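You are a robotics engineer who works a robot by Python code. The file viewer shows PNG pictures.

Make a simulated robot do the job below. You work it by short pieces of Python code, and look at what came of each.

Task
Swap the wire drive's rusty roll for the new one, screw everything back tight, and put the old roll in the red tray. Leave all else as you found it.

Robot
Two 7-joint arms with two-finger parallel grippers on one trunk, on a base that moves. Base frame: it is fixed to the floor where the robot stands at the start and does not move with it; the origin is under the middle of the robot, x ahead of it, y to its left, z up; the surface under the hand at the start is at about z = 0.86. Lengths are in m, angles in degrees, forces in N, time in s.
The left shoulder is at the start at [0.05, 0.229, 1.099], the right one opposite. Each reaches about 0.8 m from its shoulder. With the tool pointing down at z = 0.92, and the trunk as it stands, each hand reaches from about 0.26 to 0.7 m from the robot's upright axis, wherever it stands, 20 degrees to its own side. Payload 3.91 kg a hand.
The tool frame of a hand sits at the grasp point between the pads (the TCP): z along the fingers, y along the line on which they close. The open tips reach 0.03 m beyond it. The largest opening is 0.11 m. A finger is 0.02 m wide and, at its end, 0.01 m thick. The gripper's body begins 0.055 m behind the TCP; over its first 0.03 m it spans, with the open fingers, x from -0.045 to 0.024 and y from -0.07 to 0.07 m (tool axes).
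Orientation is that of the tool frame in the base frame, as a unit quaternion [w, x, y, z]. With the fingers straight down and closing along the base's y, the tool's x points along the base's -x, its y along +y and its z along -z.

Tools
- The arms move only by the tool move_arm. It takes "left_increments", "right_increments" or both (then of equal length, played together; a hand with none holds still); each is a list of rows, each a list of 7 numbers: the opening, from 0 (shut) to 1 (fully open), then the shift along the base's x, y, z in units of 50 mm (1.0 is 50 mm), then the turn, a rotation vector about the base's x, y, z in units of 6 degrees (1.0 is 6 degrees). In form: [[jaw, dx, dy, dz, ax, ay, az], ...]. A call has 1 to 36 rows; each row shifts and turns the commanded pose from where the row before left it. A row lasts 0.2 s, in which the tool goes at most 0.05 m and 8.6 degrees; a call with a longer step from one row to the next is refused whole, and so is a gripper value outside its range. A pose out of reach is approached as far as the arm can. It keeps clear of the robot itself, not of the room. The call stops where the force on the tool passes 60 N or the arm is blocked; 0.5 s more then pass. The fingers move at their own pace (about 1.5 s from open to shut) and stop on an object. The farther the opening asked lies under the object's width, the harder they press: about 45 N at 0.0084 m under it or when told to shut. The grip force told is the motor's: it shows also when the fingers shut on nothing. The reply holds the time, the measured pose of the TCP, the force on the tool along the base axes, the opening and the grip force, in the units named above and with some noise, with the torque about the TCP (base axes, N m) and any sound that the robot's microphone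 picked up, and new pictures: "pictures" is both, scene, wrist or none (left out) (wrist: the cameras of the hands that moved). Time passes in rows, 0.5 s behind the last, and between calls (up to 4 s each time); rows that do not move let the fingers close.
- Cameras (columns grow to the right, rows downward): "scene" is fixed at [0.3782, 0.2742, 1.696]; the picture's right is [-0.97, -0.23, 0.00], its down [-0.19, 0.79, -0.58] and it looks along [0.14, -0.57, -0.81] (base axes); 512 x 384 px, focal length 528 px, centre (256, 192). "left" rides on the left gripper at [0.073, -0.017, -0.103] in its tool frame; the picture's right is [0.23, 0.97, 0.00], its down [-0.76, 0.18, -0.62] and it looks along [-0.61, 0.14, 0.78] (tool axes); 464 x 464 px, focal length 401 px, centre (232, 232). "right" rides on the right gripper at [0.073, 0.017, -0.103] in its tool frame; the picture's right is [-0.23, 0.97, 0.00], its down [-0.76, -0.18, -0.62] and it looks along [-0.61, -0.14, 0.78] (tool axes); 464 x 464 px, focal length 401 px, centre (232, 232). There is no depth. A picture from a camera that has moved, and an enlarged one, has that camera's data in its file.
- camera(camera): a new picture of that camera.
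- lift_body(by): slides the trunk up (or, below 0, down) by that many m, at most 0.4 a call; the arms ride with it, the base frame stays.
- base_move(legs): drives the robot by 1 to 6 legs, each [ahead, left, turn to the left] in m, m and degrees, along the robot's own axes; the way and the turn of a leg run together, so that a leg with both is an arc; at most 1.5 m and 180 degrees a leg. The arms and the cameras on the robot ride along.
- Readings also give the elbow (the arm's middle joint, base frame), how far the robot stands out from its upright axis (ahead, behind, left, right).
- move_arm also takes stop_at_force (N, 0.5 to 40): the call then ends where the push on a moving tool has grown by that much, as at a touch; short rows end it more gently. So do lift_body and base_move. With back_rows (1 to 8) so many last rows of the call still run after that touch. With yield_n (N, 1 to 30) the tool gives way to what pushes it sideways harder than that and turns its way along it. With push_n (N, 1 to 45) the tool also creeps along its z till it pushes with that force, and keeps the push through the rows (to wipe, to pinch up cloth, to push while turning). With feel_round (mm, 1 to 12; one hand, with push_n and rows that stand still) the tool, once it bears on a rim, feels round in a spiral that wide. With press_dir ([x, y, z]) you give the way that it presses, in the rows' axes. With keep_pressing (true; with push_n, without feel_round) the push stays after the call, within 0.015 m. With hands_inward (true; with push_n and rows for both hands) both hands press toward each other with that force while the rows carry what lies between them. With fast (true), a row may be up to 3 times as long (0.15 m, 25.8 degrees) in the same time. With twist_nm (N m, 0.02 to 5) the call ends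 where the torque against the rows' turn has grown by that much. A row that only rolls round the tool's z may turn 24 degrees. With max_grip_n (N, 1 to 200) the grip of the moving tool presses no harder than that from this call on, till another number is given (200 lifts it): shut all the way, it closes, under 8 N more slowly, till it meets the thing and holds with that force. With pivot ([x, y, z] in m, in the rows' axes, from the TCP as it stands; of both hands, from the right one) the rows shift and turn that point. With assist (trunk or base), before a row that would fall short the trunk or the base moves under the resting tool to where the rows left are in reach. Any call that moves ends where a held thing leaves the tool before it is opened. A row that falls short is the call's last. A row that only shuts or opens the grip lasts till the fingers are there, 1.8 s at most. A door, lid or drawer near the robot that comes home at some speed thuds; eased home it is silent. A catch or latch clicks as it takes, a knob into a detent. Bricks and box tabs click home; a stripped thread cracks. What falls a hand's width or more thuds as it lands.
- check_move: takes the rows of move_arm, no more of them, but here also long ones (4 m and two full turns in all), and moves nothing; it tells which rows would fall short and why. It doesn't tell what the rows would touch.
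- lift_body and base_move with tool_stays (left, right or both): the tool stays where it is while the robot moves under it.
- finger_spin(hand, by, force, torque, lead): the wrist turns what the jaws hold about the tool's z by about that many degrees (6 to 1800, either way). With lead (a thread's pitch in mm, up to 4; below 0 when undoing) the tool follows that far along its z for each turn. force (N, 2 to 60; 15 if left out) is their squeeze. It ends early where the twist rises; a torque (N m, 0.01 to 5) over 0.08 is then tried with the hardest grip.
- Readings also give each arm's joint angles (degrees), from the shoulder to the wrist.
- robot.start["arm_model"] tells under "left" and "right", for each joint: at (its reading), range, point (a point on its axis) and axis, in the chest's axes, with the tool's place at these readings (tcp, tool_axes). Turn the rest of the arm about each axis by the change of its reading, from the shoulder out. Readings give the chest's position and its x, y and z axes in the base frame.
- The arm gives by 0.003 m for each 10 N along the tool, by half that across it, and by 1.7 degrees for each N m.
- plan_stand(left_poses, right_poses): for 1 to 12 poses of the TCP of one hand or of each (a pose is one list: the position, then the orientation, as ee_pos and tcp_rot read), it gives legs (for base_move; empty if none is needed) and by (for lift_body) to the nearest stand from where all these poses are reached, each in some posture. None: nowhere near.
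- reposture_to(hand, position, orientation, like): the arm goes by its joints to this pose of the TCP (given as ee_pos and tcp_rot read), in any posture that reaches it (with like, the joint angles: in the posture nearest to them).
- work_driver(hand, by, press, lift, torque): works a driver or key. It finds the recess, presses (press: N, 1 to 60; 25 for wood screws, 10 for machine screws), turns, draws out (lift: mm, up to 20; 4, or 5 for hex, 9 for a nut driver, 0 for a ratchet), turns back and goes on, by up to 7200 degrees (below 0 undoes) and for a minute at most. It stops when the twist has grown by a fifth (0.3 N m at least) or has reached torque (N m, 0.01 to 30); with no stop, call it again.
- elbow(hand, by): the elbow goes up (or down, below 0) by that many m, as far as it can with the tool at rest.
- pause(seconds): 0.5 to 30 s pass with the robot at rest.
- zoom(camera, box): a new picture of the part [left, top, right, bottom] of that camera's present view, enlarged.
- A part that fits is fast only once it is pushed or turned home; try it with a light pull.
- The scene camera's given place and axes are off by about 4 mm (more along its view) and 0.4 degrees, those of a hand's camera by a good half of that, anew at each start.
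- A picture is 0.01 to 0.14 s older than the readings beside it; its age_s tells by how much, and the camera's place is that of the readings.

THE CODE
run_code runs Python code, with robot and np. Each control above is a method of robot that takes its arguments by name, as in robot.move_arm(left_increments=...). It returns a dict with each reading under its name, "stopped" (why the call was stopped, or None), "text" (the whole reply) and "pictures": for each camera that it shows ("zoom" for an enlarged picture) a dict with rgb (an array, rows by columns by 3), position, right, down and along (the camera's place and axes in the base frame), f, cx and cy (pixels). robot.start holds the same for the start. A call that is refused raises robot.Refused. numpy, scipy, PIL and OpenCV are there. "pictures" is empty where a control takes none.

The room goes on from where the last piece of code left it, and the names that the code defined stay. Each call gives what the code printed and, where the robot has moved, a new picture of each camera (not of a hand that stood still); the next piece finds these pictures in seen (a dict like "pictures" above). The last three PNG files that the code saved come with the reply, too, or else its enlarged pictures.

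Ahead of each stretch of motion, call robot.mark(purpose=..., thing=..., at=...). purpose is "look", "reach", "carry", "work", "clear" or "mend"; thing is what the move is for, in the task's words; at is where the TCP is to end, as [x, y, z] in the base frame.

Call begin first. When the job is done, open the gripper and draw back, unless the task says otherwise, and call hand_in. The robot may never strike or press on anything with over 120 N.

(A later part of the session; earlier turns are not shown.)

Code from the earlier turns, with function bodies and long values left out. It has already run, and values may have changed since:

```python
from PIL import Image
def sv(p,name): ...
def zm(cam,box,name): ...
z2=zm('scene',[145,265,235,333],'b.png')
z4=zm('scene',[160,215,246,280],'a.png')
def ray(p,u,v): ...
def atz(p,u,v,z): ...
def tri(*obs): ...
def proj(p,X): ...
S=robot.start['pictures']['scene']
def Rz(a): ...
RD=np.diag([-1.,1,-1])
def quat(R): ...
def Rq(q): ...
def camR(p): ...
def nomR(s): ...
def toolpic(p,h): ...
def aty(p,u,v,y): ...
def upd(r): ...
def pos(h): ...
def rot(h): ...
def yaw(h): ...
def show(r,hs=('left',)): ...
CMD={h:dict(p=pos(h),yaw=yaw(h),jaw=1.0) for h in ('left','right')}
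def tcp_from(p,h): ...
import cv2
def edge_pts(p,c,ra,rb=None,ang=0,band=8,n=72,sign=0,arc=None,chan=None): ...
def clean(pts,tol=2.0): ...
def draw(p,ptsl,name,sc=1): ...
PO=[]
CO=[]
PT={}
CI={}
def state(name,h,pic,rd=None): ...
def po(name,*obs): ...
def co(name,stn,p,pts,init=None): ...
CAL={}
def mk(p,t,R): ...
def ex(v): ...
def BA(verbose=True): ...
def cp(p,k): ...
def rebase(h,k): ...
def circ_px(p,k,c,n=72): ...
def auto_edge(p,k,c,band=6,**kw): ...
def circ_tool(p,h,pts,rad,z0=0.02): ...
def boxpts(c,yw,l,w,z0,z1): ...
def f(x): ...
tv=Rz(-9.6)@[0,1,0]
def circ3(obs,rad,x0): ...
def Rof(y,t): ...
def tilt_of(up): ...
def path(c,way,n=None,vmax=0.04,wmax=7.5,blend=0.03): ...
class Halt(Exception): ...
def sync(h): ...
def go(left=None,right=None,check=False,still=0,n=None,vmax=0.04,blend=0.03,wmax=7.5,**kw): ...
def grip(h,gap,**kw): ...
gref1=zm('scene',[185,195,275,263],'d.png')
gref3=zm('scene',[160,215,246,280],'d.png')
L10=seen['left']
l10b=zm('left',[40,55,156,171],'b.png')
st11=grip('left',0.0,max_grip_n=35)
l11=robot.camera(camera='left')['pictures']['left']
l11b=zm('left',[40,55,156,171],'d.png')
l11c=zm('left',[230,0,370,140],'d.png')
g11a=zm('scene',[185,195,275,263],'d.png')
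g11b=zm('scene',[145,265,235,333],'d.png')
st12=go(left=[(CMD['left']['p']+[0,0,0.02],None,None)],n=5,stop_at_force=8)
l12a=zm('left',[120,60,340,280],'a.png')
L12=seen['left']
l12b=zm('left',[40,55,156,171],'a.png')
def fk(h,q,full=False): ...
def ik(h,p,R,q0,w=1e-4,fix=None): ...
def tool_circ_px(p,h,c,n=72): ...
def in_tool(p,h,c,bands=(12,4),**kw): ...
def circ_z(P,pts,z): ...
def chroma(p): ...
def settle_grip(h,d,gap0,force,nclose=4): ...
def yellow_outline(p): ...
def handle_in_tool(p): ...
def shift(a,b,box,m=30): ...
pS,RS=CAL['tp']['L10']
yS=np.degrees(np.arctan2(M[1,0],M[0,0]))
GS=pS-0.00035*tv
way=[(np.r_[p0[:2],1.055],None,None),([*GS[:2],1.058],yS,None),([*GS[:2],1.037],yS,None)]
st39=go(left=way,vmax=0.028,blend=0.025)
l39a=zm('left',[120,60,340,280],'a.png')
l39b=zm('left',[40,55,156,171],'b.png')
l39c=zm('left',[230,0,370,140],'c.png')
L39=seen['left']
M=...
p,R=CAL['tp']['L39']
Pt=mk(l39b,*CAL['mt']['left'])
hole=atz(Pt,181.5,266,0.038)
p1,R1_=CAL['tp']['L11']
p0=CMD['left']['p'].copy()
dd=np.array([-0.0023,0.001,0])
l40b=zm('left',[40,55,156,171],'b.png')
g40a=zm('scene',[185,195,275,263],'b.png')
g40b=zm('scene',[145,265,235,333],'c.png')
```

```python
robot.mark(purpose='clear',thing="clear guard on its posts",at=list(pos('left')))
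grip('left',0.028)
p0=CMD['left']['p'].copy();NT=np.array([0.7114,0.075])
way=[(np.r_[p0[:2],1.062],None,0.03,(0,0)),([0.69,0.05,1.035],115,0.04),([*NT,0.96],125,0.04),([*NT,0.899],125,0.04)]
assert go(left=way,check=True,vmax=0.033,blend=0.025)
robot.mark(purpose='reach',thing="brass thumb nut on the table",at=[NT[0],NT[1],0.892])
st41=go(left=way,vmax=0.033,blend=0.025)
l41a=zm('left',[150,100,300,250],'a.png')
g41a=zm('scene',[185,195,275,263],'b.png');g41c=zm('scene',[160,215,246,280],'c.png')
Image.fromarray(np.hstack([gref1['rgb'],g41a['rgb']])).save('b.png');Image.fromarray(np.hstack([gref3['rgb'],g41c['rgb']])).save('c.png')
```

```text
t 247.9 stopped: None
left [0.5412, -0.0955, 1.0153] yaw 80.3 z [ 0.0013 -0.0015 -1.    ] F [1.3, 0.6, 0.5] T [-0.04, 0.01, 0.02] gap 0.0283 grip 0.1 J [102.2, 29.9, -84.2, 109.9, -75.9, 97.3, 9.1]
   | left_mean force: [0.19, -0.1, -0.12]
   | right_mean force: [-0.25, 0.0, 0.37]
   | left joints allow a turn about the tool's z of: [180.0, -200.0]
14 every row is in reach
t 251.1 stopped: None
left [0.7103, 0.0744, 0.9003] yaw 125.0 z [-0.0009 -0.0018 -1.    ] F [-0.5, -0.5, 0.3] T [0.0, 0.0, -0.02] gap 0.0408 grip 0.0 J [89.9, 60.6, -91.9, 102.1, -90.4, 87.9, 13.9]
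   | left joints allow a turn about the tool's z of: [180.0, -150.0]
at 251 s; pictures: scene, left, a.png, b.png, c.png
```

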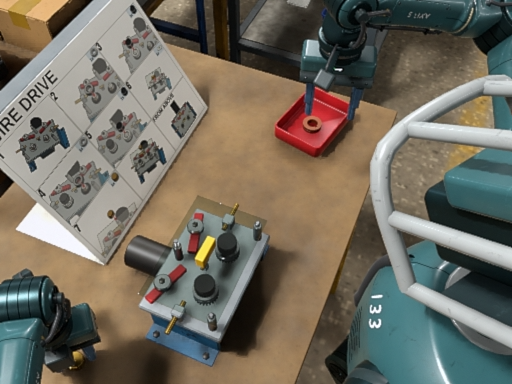

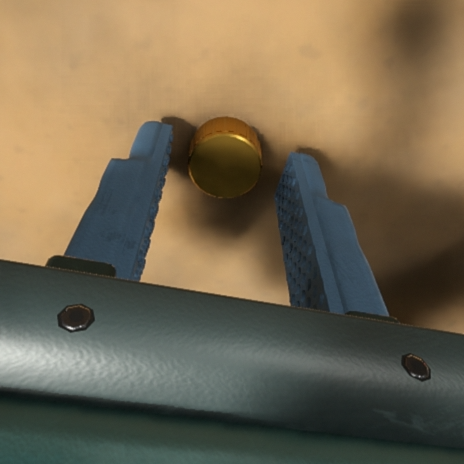

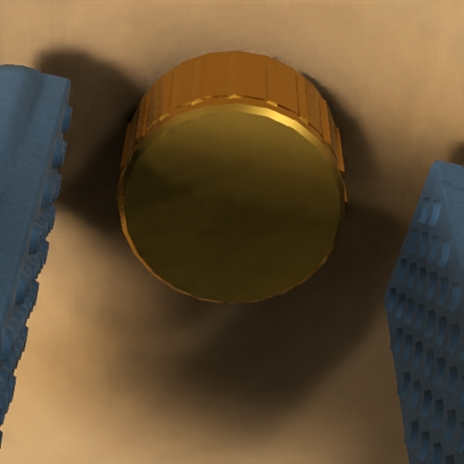

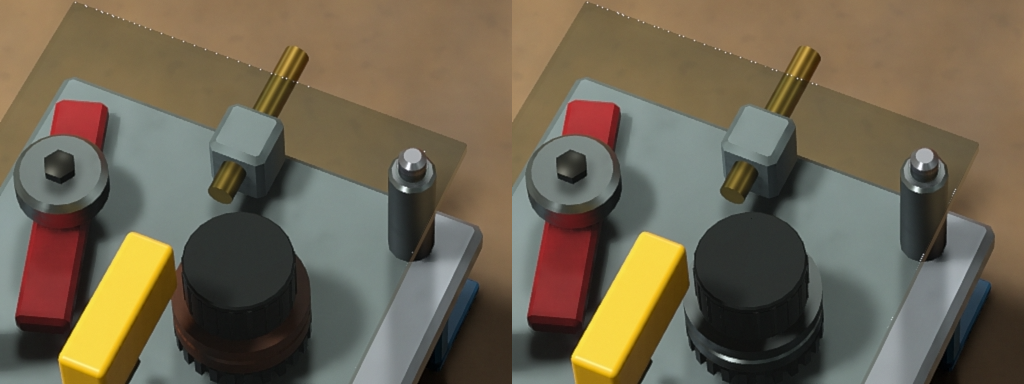

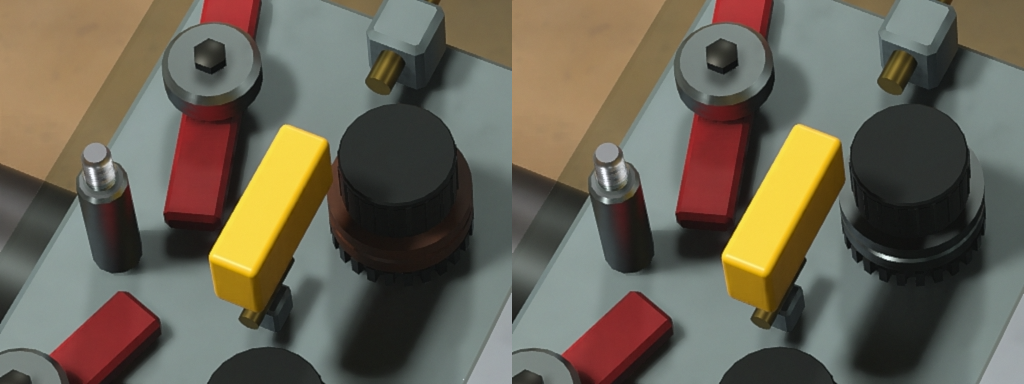

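```python
e=clean(edge_pts(l41a,(231,205),108,93,band=3,chan=[1,0,-0.5],sign=1),1.5);c,sd=circ_tool(l41a,'left',e,0.0124);print(c,sd,len(e),pos('left')+rot('left')@c)
Pt=mk(l41a,*CAL['mt']['left']);zt_=0.9003-0.8748;cz=circ_z(Pt,e,zt_)[0];print(cz)
c=np.r_[(c[:2]+cz[:2])/2,(c[2]+zt_)/2];print(c);assert np.abs(c[:2]).max()<0.003 and 0.023<c[2]<0.028
st42=settle_grip('left',rot('left')@(c*[0.8,1,1]-[0,0,0.018]),0.032,25)
l42a=zm('left',[150,110,300,260],'a.png')
c,sd,e=in_tool(l42a,'left',[0,0,0.018,0.0124],bands=(6,2.5),chan=[1,0,-0.5],sign=1);print(c,sd);draw(l42a,[e,tool_circ_px(l42a,'left',[0,0,0.018,0.0124])],'a.png',2)
```

```text
[-0.0007 -0.0005  0.0269] 8.644355640233035e-05 52 [0.7103 0.0752 0.8734]
[ 0.0001 -0.0007  0.0123]
[-0.0003 -0.0006  0.0262]
t 252.8 stopped: None
left [0.7109, 0.0755, 0.8918] yaw 125.5 z [-0.0009 -0.0018 -1.    ] F [-0.4, -0.5, 0.0] T [0.0, 0.0, -0.02] gap 0.025 grip 22.0 J [89.0, 60.7, -92.2, 101.9, -91.0, 87.0, 14.1]
   | left_mean force: [-0.05, -0.14, 0.3]
   | right_mean force: [-0.19, 0.01, 0.2]
   | left joints allow a turn about the tool's z of: [180.0, -150.0]
[-0.0001 -0.0002  0.0185  0.0124] 9.622966204959698e-05
at 253 s; pictures: scene, left, a.png
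```

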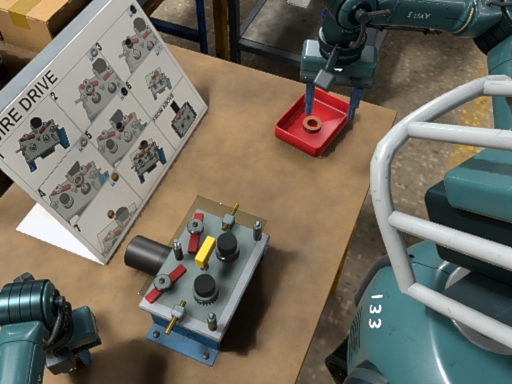

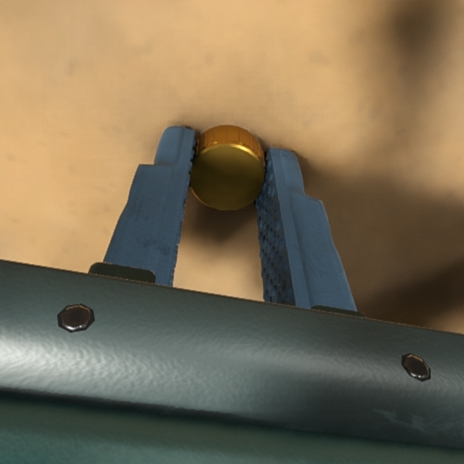

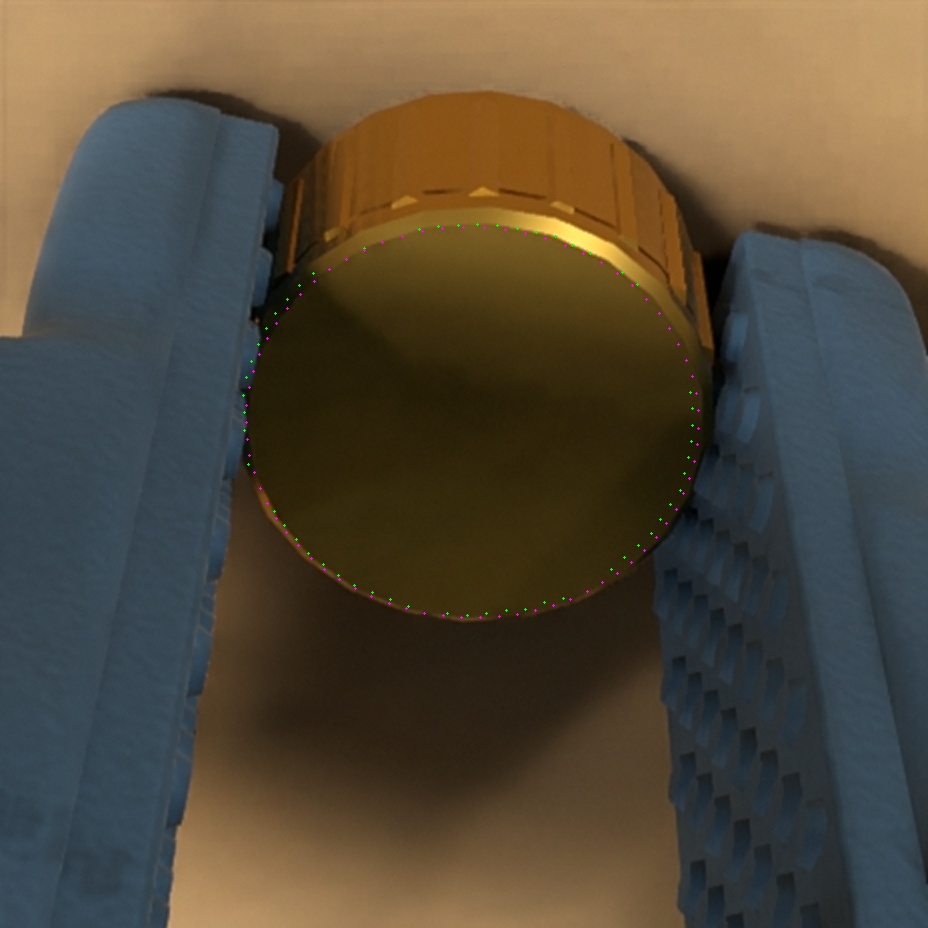

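```python
NS=np.array([0.592,-0.1054]);NIN=np.array([0.0002,-0.0001,0.0322])
sync('left');p0=CMD['left']['p'].copy()
way=[(np.r_[p0[:2],0.98],None,None,(0,0)),([0.66,0.0,1.055],140,None),([*NS,1.058],150,None),([*NS,1.031],150,None)]
assert go(left=way,check=True,vmax=0.025,blend=0.03)
robot.mark(purpose='carry',thing="brass thumb nut, onto its stud",at=[NS[0],NS[1],1.0175])
st43=go(left=way,vmax=0.025,blend=0.03)
l43a=zm('left',[150,70,300,220],'a.png')
s43a=zm('scene',[135,205,221,270],'b.png')
```

```text
16 every row is in reach
t 256.4 stopped: None
left [0.5917, -0.1045, 1.03] yaw 150.0 z [ 0.0033 -0.003  -1.    ] F [0.0, -0.7, -0.7] T [-0.03, 0.03, 0.01] gap 0.025 grip 21.6 J [104.8, 29.7, -87.1, 99.5, -75.7, 97.7, 68.3]
   | left joints allow a turn about the tool's z of: [240.0, -130.0]
at 256 s; pictures: scene, left, a.png, b.png
```

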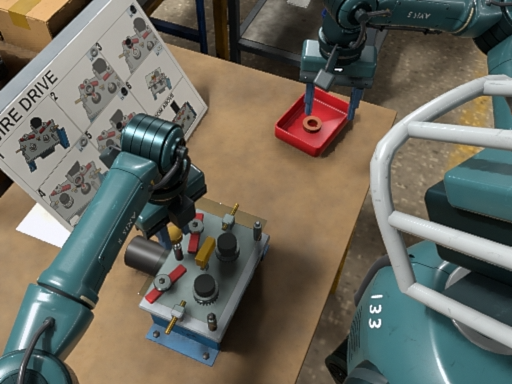

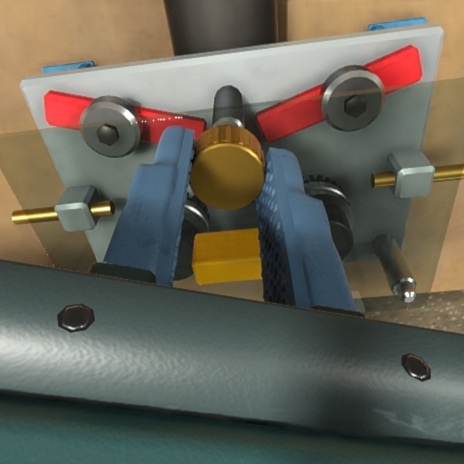

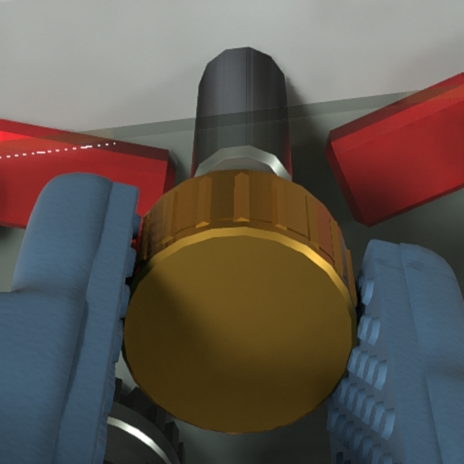

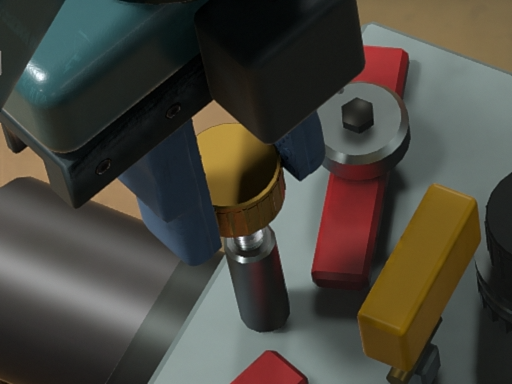

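```python
L43=seen['left'];state('L43','left',L43,st43)
l43b=zm('left',[50,70,166,186],'b.png');l43c=zm('left',[295,45,411,161],'c.png')
po('hexL',('L43',L43,107,136.5));po('hexR',('L43',L43,355.5,107.5));po('pinR',('L43',L43,410,296.5))
BA(False)
ea=auto_edge(l43b,'L43',CI['washL'],6);eb=auto_edge(l43c,'L43',CI['washR'],6)
co('washL','L43',l43b,ea);co('washR','L43',l43c,eb);BA(False)
p,R=CAL['tp']['L43'];print(p,R[:,2],'nut bottom',p+R@NIN,PT['stud'],CI['nut'])
draw(s43a,[circ_px(s43a,'S',np.r_[p+R@(NIN-[0,0,0.0142]),0.0124])],'a.png',2)
draw(l43b,[ea,circ_px(l43b,'L43',CI['washL'])],'b.png');draw(l43a,[circ_px(l43a,'L43',[*PT['stud'][:2],0.976,0.0065]),circ_px(l43a,'L43',[*PT['stud'][:2],0.934,0.007])],'c.png',2)
```

```text
cost 173.71275875612545 bad: [('tubeRiS', np.float64(2.6)), ('capRL6', np.float64(2.6))]
cost 214.13723777290386 bad: [('tubeRiS', np.float64(2.6)), ('capRL6', np.float64(2.7))]
[ 0.5921 -0.1051  1.0294] [ 0.004  -0.0034 -1.    ] nut bottom [ 0.5924 -0.1052  0.9972] [ 0.5919 -0.1054  0.9899] [ 0.5921 -0.1054  0.9958  0.0124]
at 256 s; pictures: a.png, b.png, c.png
```

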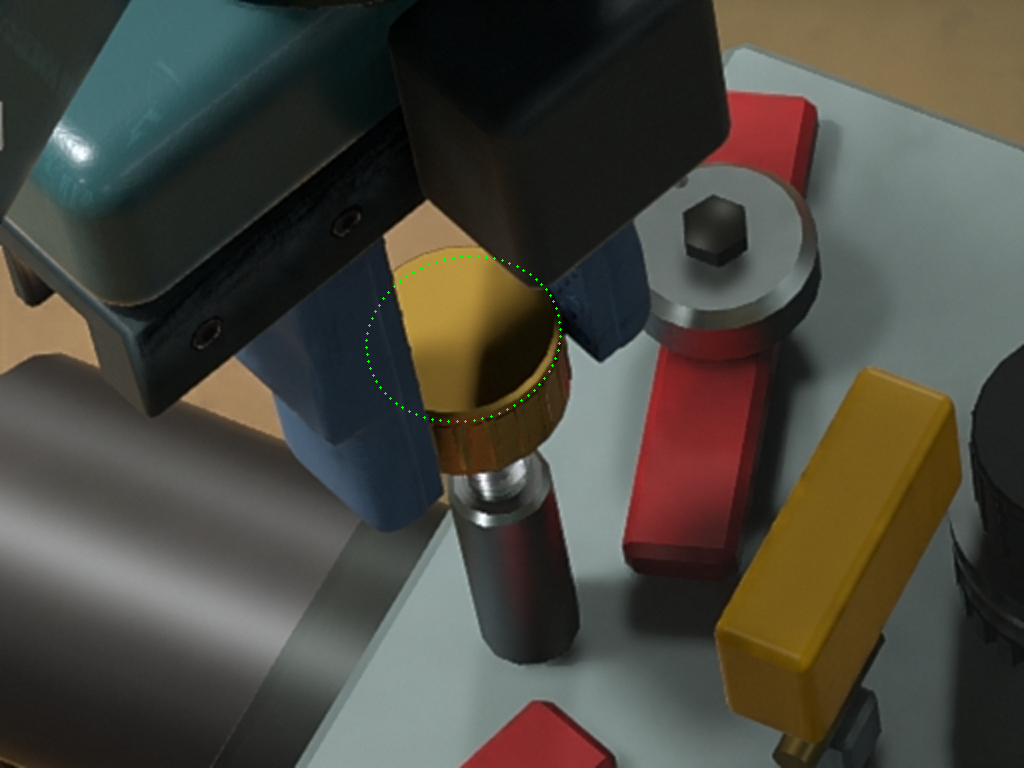

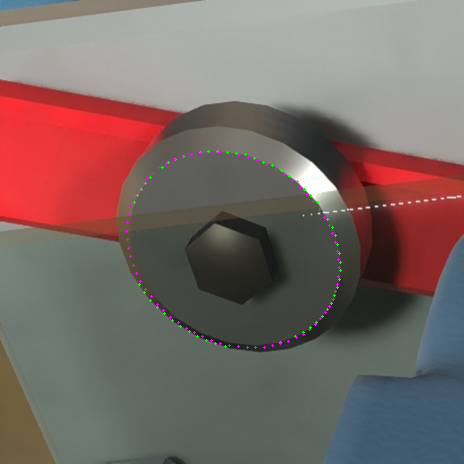

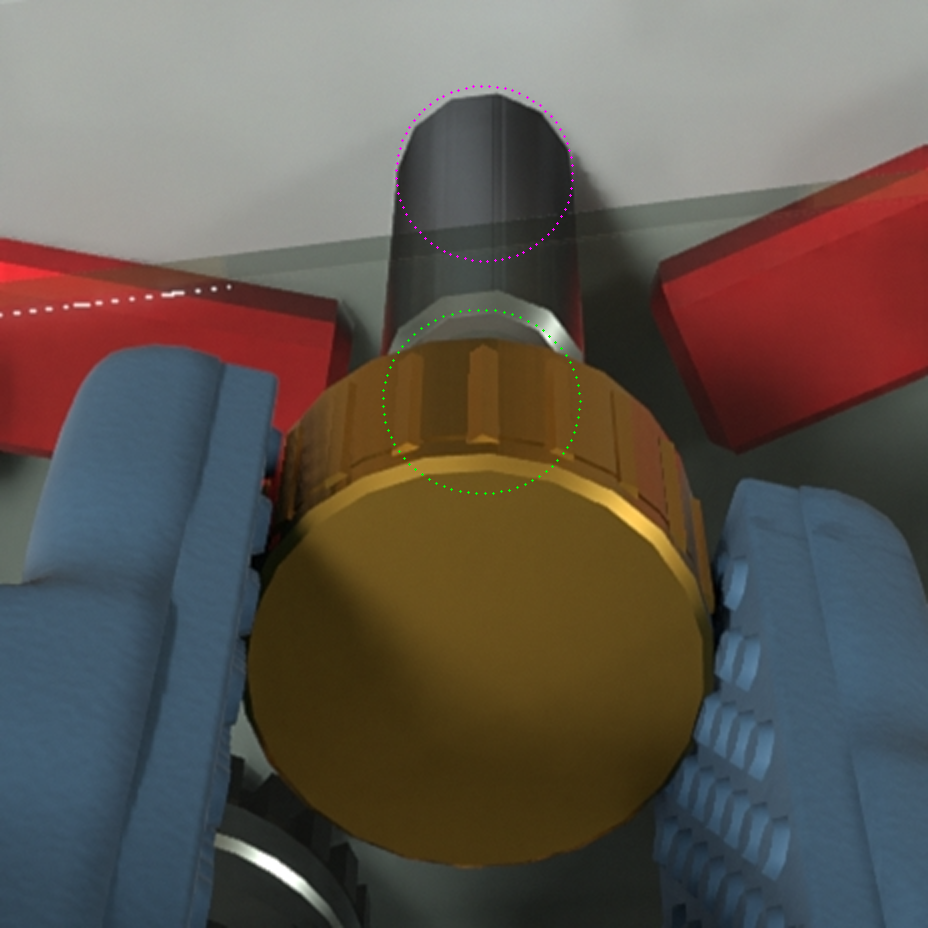

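```python
CO[:]=[c_ for c_ in CO if c_[1]!='L43']
p0=CMD['left']['p'].copy()
st44=go(left=[(p0+[-0.0001,-0.0001,-0.02],None,None)],n=11,stop_at_force=4)
l44a=zm('left',[150,70,300,220],'a.png')
s44a=zm('scene',[135,205,221,270],'b.png');print(tcp_from(l44a,'left')[0])
draw(s44a,[circ_px(s44a,'S',CI['nut']+[0,0,0.00375,0])],'b.png',2)
```

```text
t 258.7 stopped: stopped in row 9 (left hand): the force on the tool changed by as much as was asked; the commanded pose now lies on the row's line, as far along as the tool got
left [0.5922, -0.1057, 1.0162] yaw 150.0 z [ 0.001   0.0039 -1.    ] F [-0.5, 2.8, -0.1] T [0.01, -0.01, 0.02] gap 0.025 grip 22.1 J [103.5, 29.8, -87.8, 100.2, -76.9, 96.6, 68.6]
   | left joints allow a turn about the tool's z of: [240.0, -130.0]
   | stopped in row 9 (left hand): the force on the tool changed by as much as was asked; the commanded pose now lies on the row's line, as far along as the tool got
[ 0.5918 -0.1048  1.016 ]
at 259 s; pictures: scene, left, a.png, b.png
```

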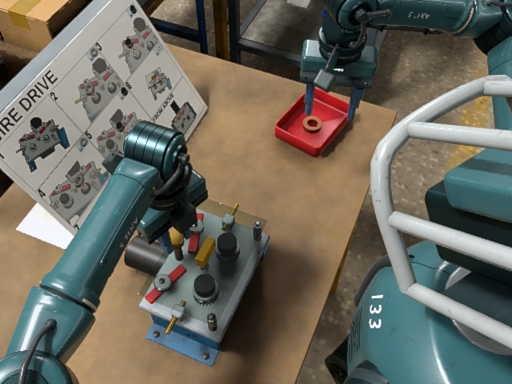

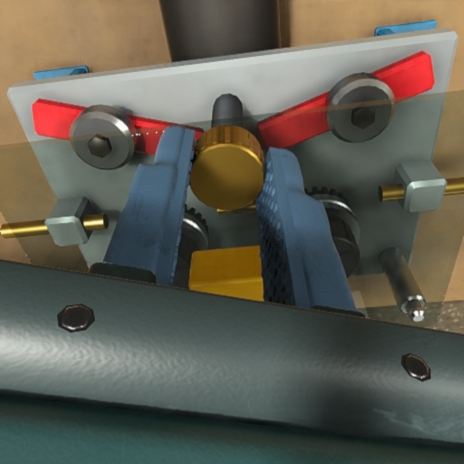

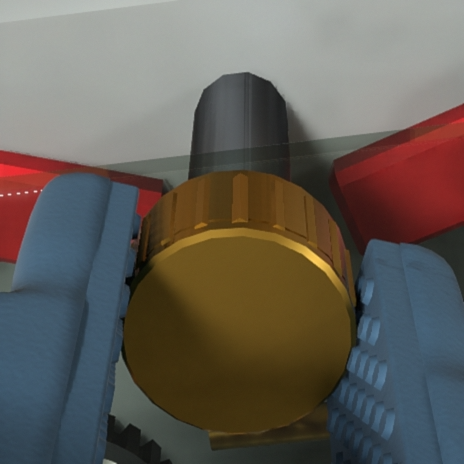

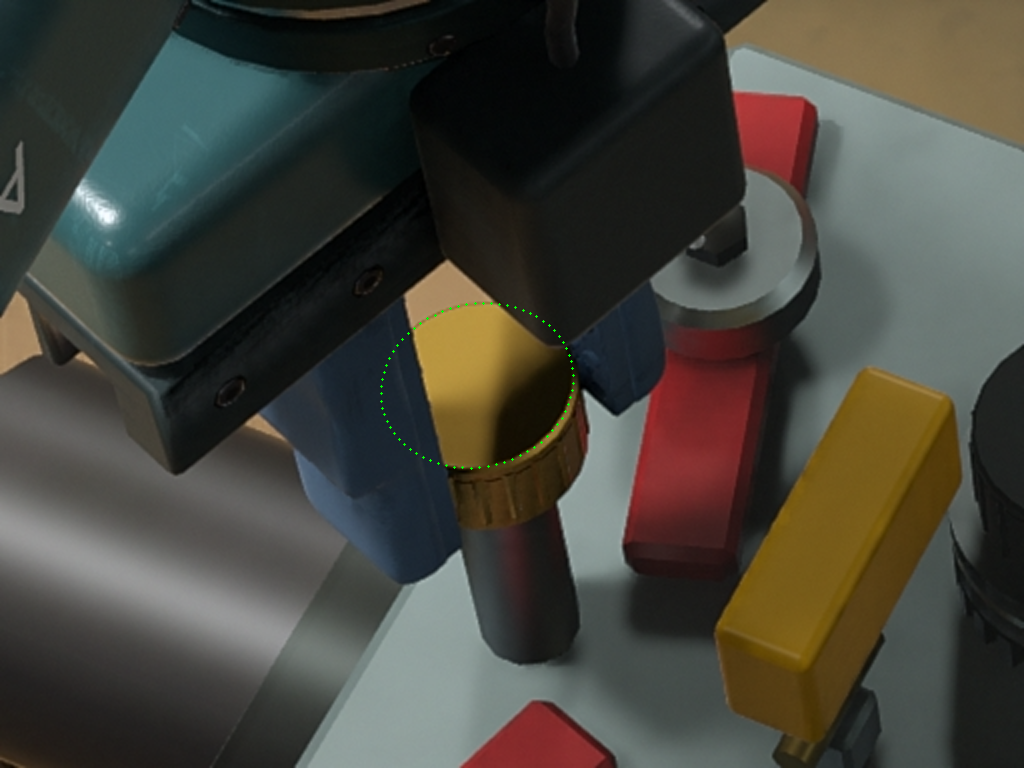

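```python
robot.mark(purpose='work',thing="brass thumb nut of the guard: screw tight",at=[NS[0],NS[1],1.013])
st45=upd(robot.finger_spin(hand='left',by=1440,force=25,torque=0.6,lead=1.15)); show(st45,('left',))
l45a=zm('left',[150,90,300,240],'a.png')
s45a=zm('scene',[135,205,221,270],'b.png')
draw(s45a,[circ_px(s45a,'S',CI['nut'])],'b.png',2)
```

```text
t 307.7 stopped: the twist at the wrist rose to the torque asked for
left [0.5916, -0.1049, 1.0123] yaw 82.9 z [-0.0047 -0.0068 -1.    ] F [-0.4, -0.2, -0.2] T [0.03, 0.02, 0.03] gap 0.0395 grip 0.1 J [89.3, 27.9, -70.8, 100.5, -87.0, 108.2, 3.3]
   | left_mean force: [-0.22, -0.28, -0.24]
   | right_mean force: [0.36, -0.27, 0.23]
   | fingers rolled: 1144.0
   | strokes: 9
   | stopped: the twist at the wrist rose to the torque asked for
at 308 s; pictures: scene, left, a.png, b.png
```

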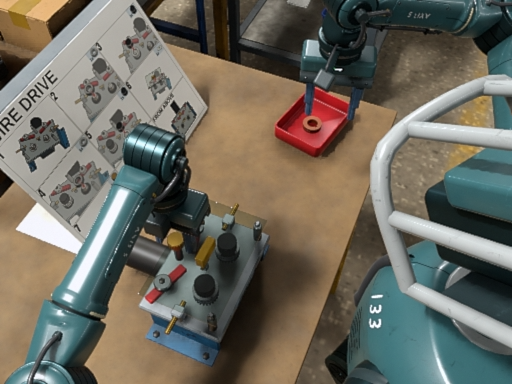

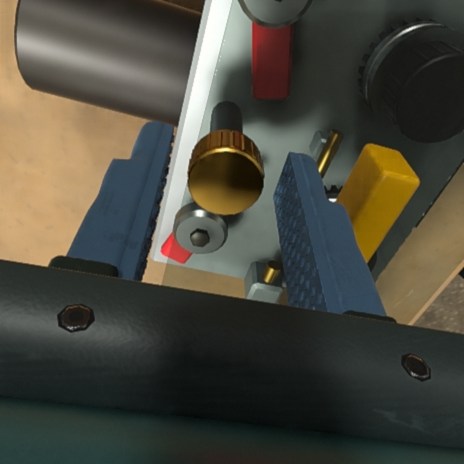

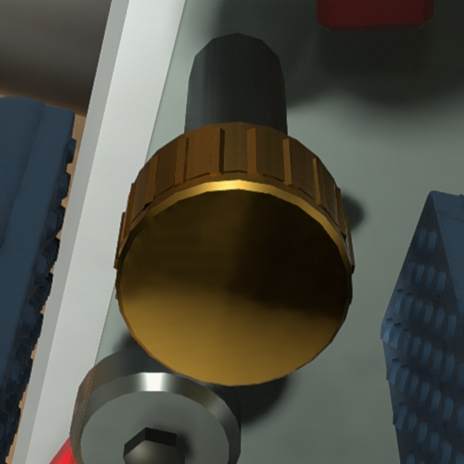

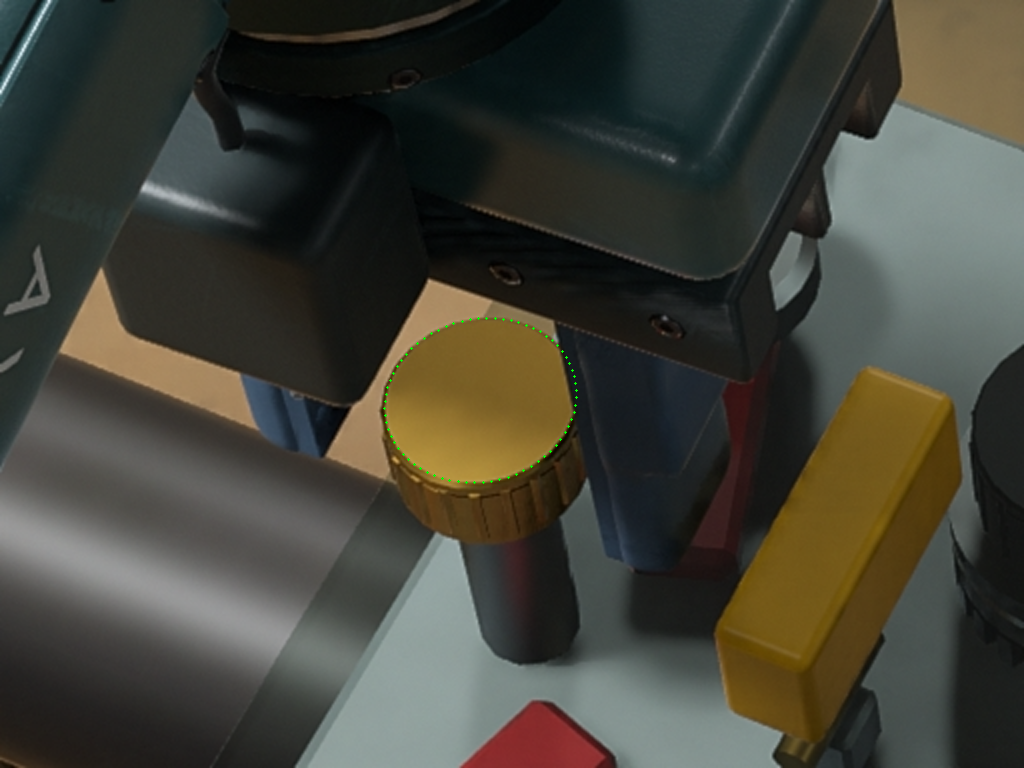

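```python
CMD['left'].update(yaw=82.9,jaw=0.0395/0.11);sync('left');p0=CMD['left']['p'].copy()
way=[(np.r_[p0[:2],1.065],None,0.04),([0.58,0.14,1.08],80,0.07,(0,0))]
assert go(left=way,check=True,vmax=0.033,blend=0.025)
robot.mark(purpose='clear',thing="wire drive",at=[0.58,0.14,1.08])
st46=go(left=way,vmax=0.033,blend=0.025)
f1=zm('scene',[160,215,246,280],'a.png');f2=zm('scene',[145,265,235,333],'b.png');Sf=robot.camera(camera='scene')['pictures']['scene']
for p_ in (z4,f1): print(cv2.fitEllipse(auto_edge(p_,'S',CI['nut'],3).astype(np.float32)))
Image.fromarray(np.hstack([z4['rgb'],f1['rgb']])).save('a.png');Image.fromarray(np.hstack([z2['rgb'],f2['rgb']])).save('b.png');Image.fromarray(np.hstack([S['rgb'],Sf['rgb']])).save('c.png')
```

```text
11 every row is in reach
t 310.5 stopped: None
left [0.58, 0.1377, 1.0802] yaw 79.8 z [ 0.0041 -0.0018 -1.    ] F [0.5, -0.1, -1.0] T [0.03, 0.01, 0.0] gap 0.0682 grip 0.0 J [109.6, 73.4, -75.2, 124.2, -64.9, 113.5, -15.9]
   | left joints allow a turn about the tool's z of: [150.0, -190.0]
((93.4546127319336, 141.46087646484375), (82.65913391113281, 99.52559661865234), 85.42040252685547)
((93.34490203857422, 141.51687622070312), (82.48538208007812, 100.01176452636719), 85.19207000732422)
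at 311 s; pictures: scene, left, a.png, b.png, c.png
```

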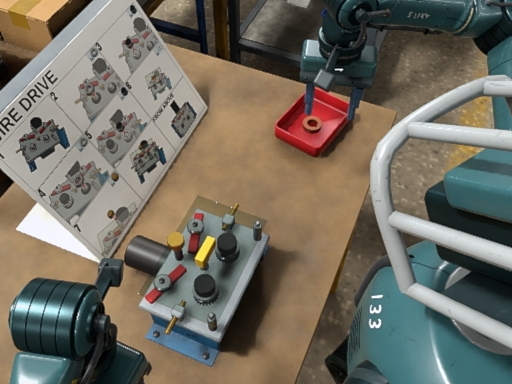

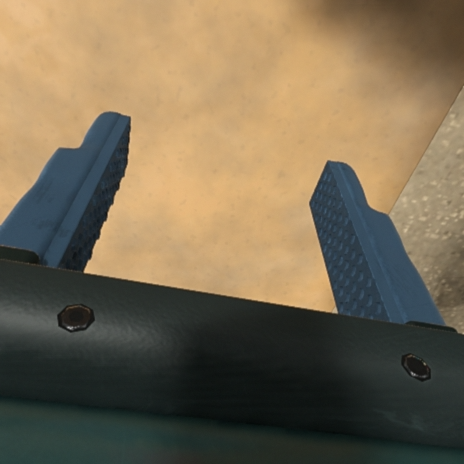

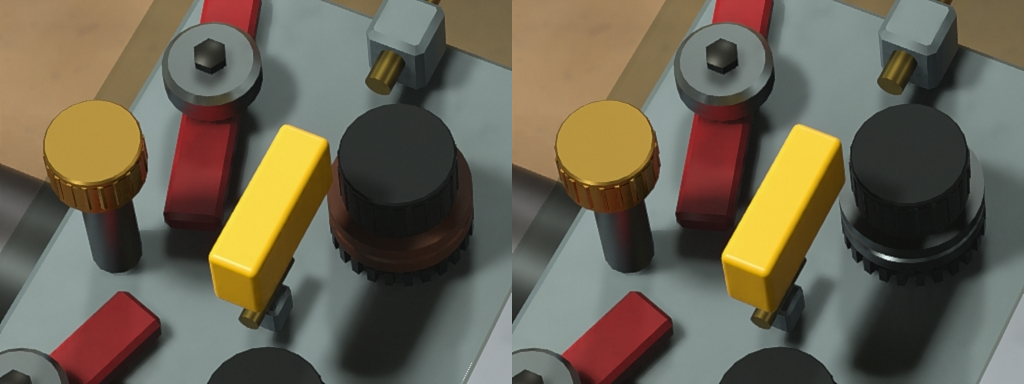

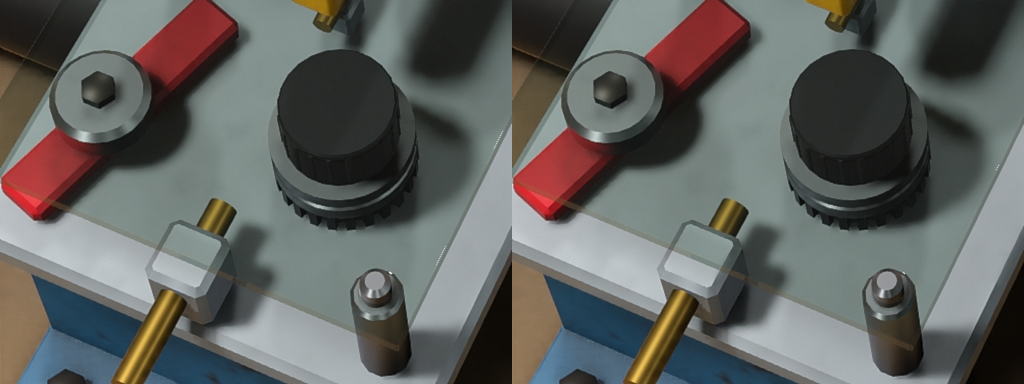

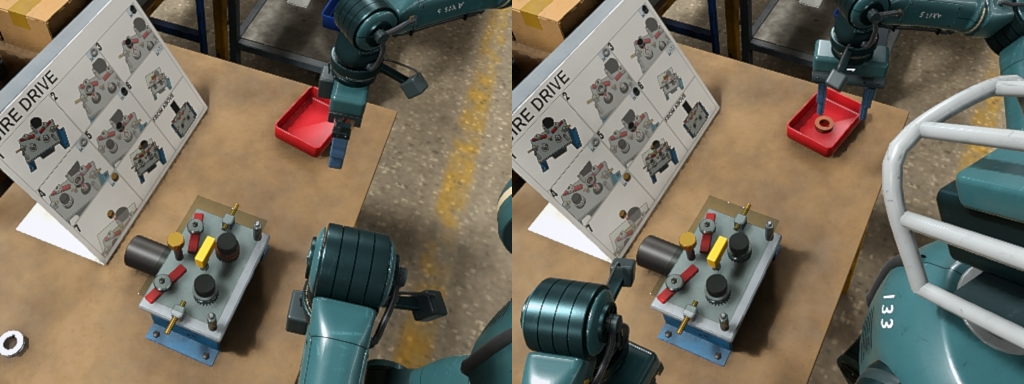

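Request:
hand_in()

```text
Handed in.
```

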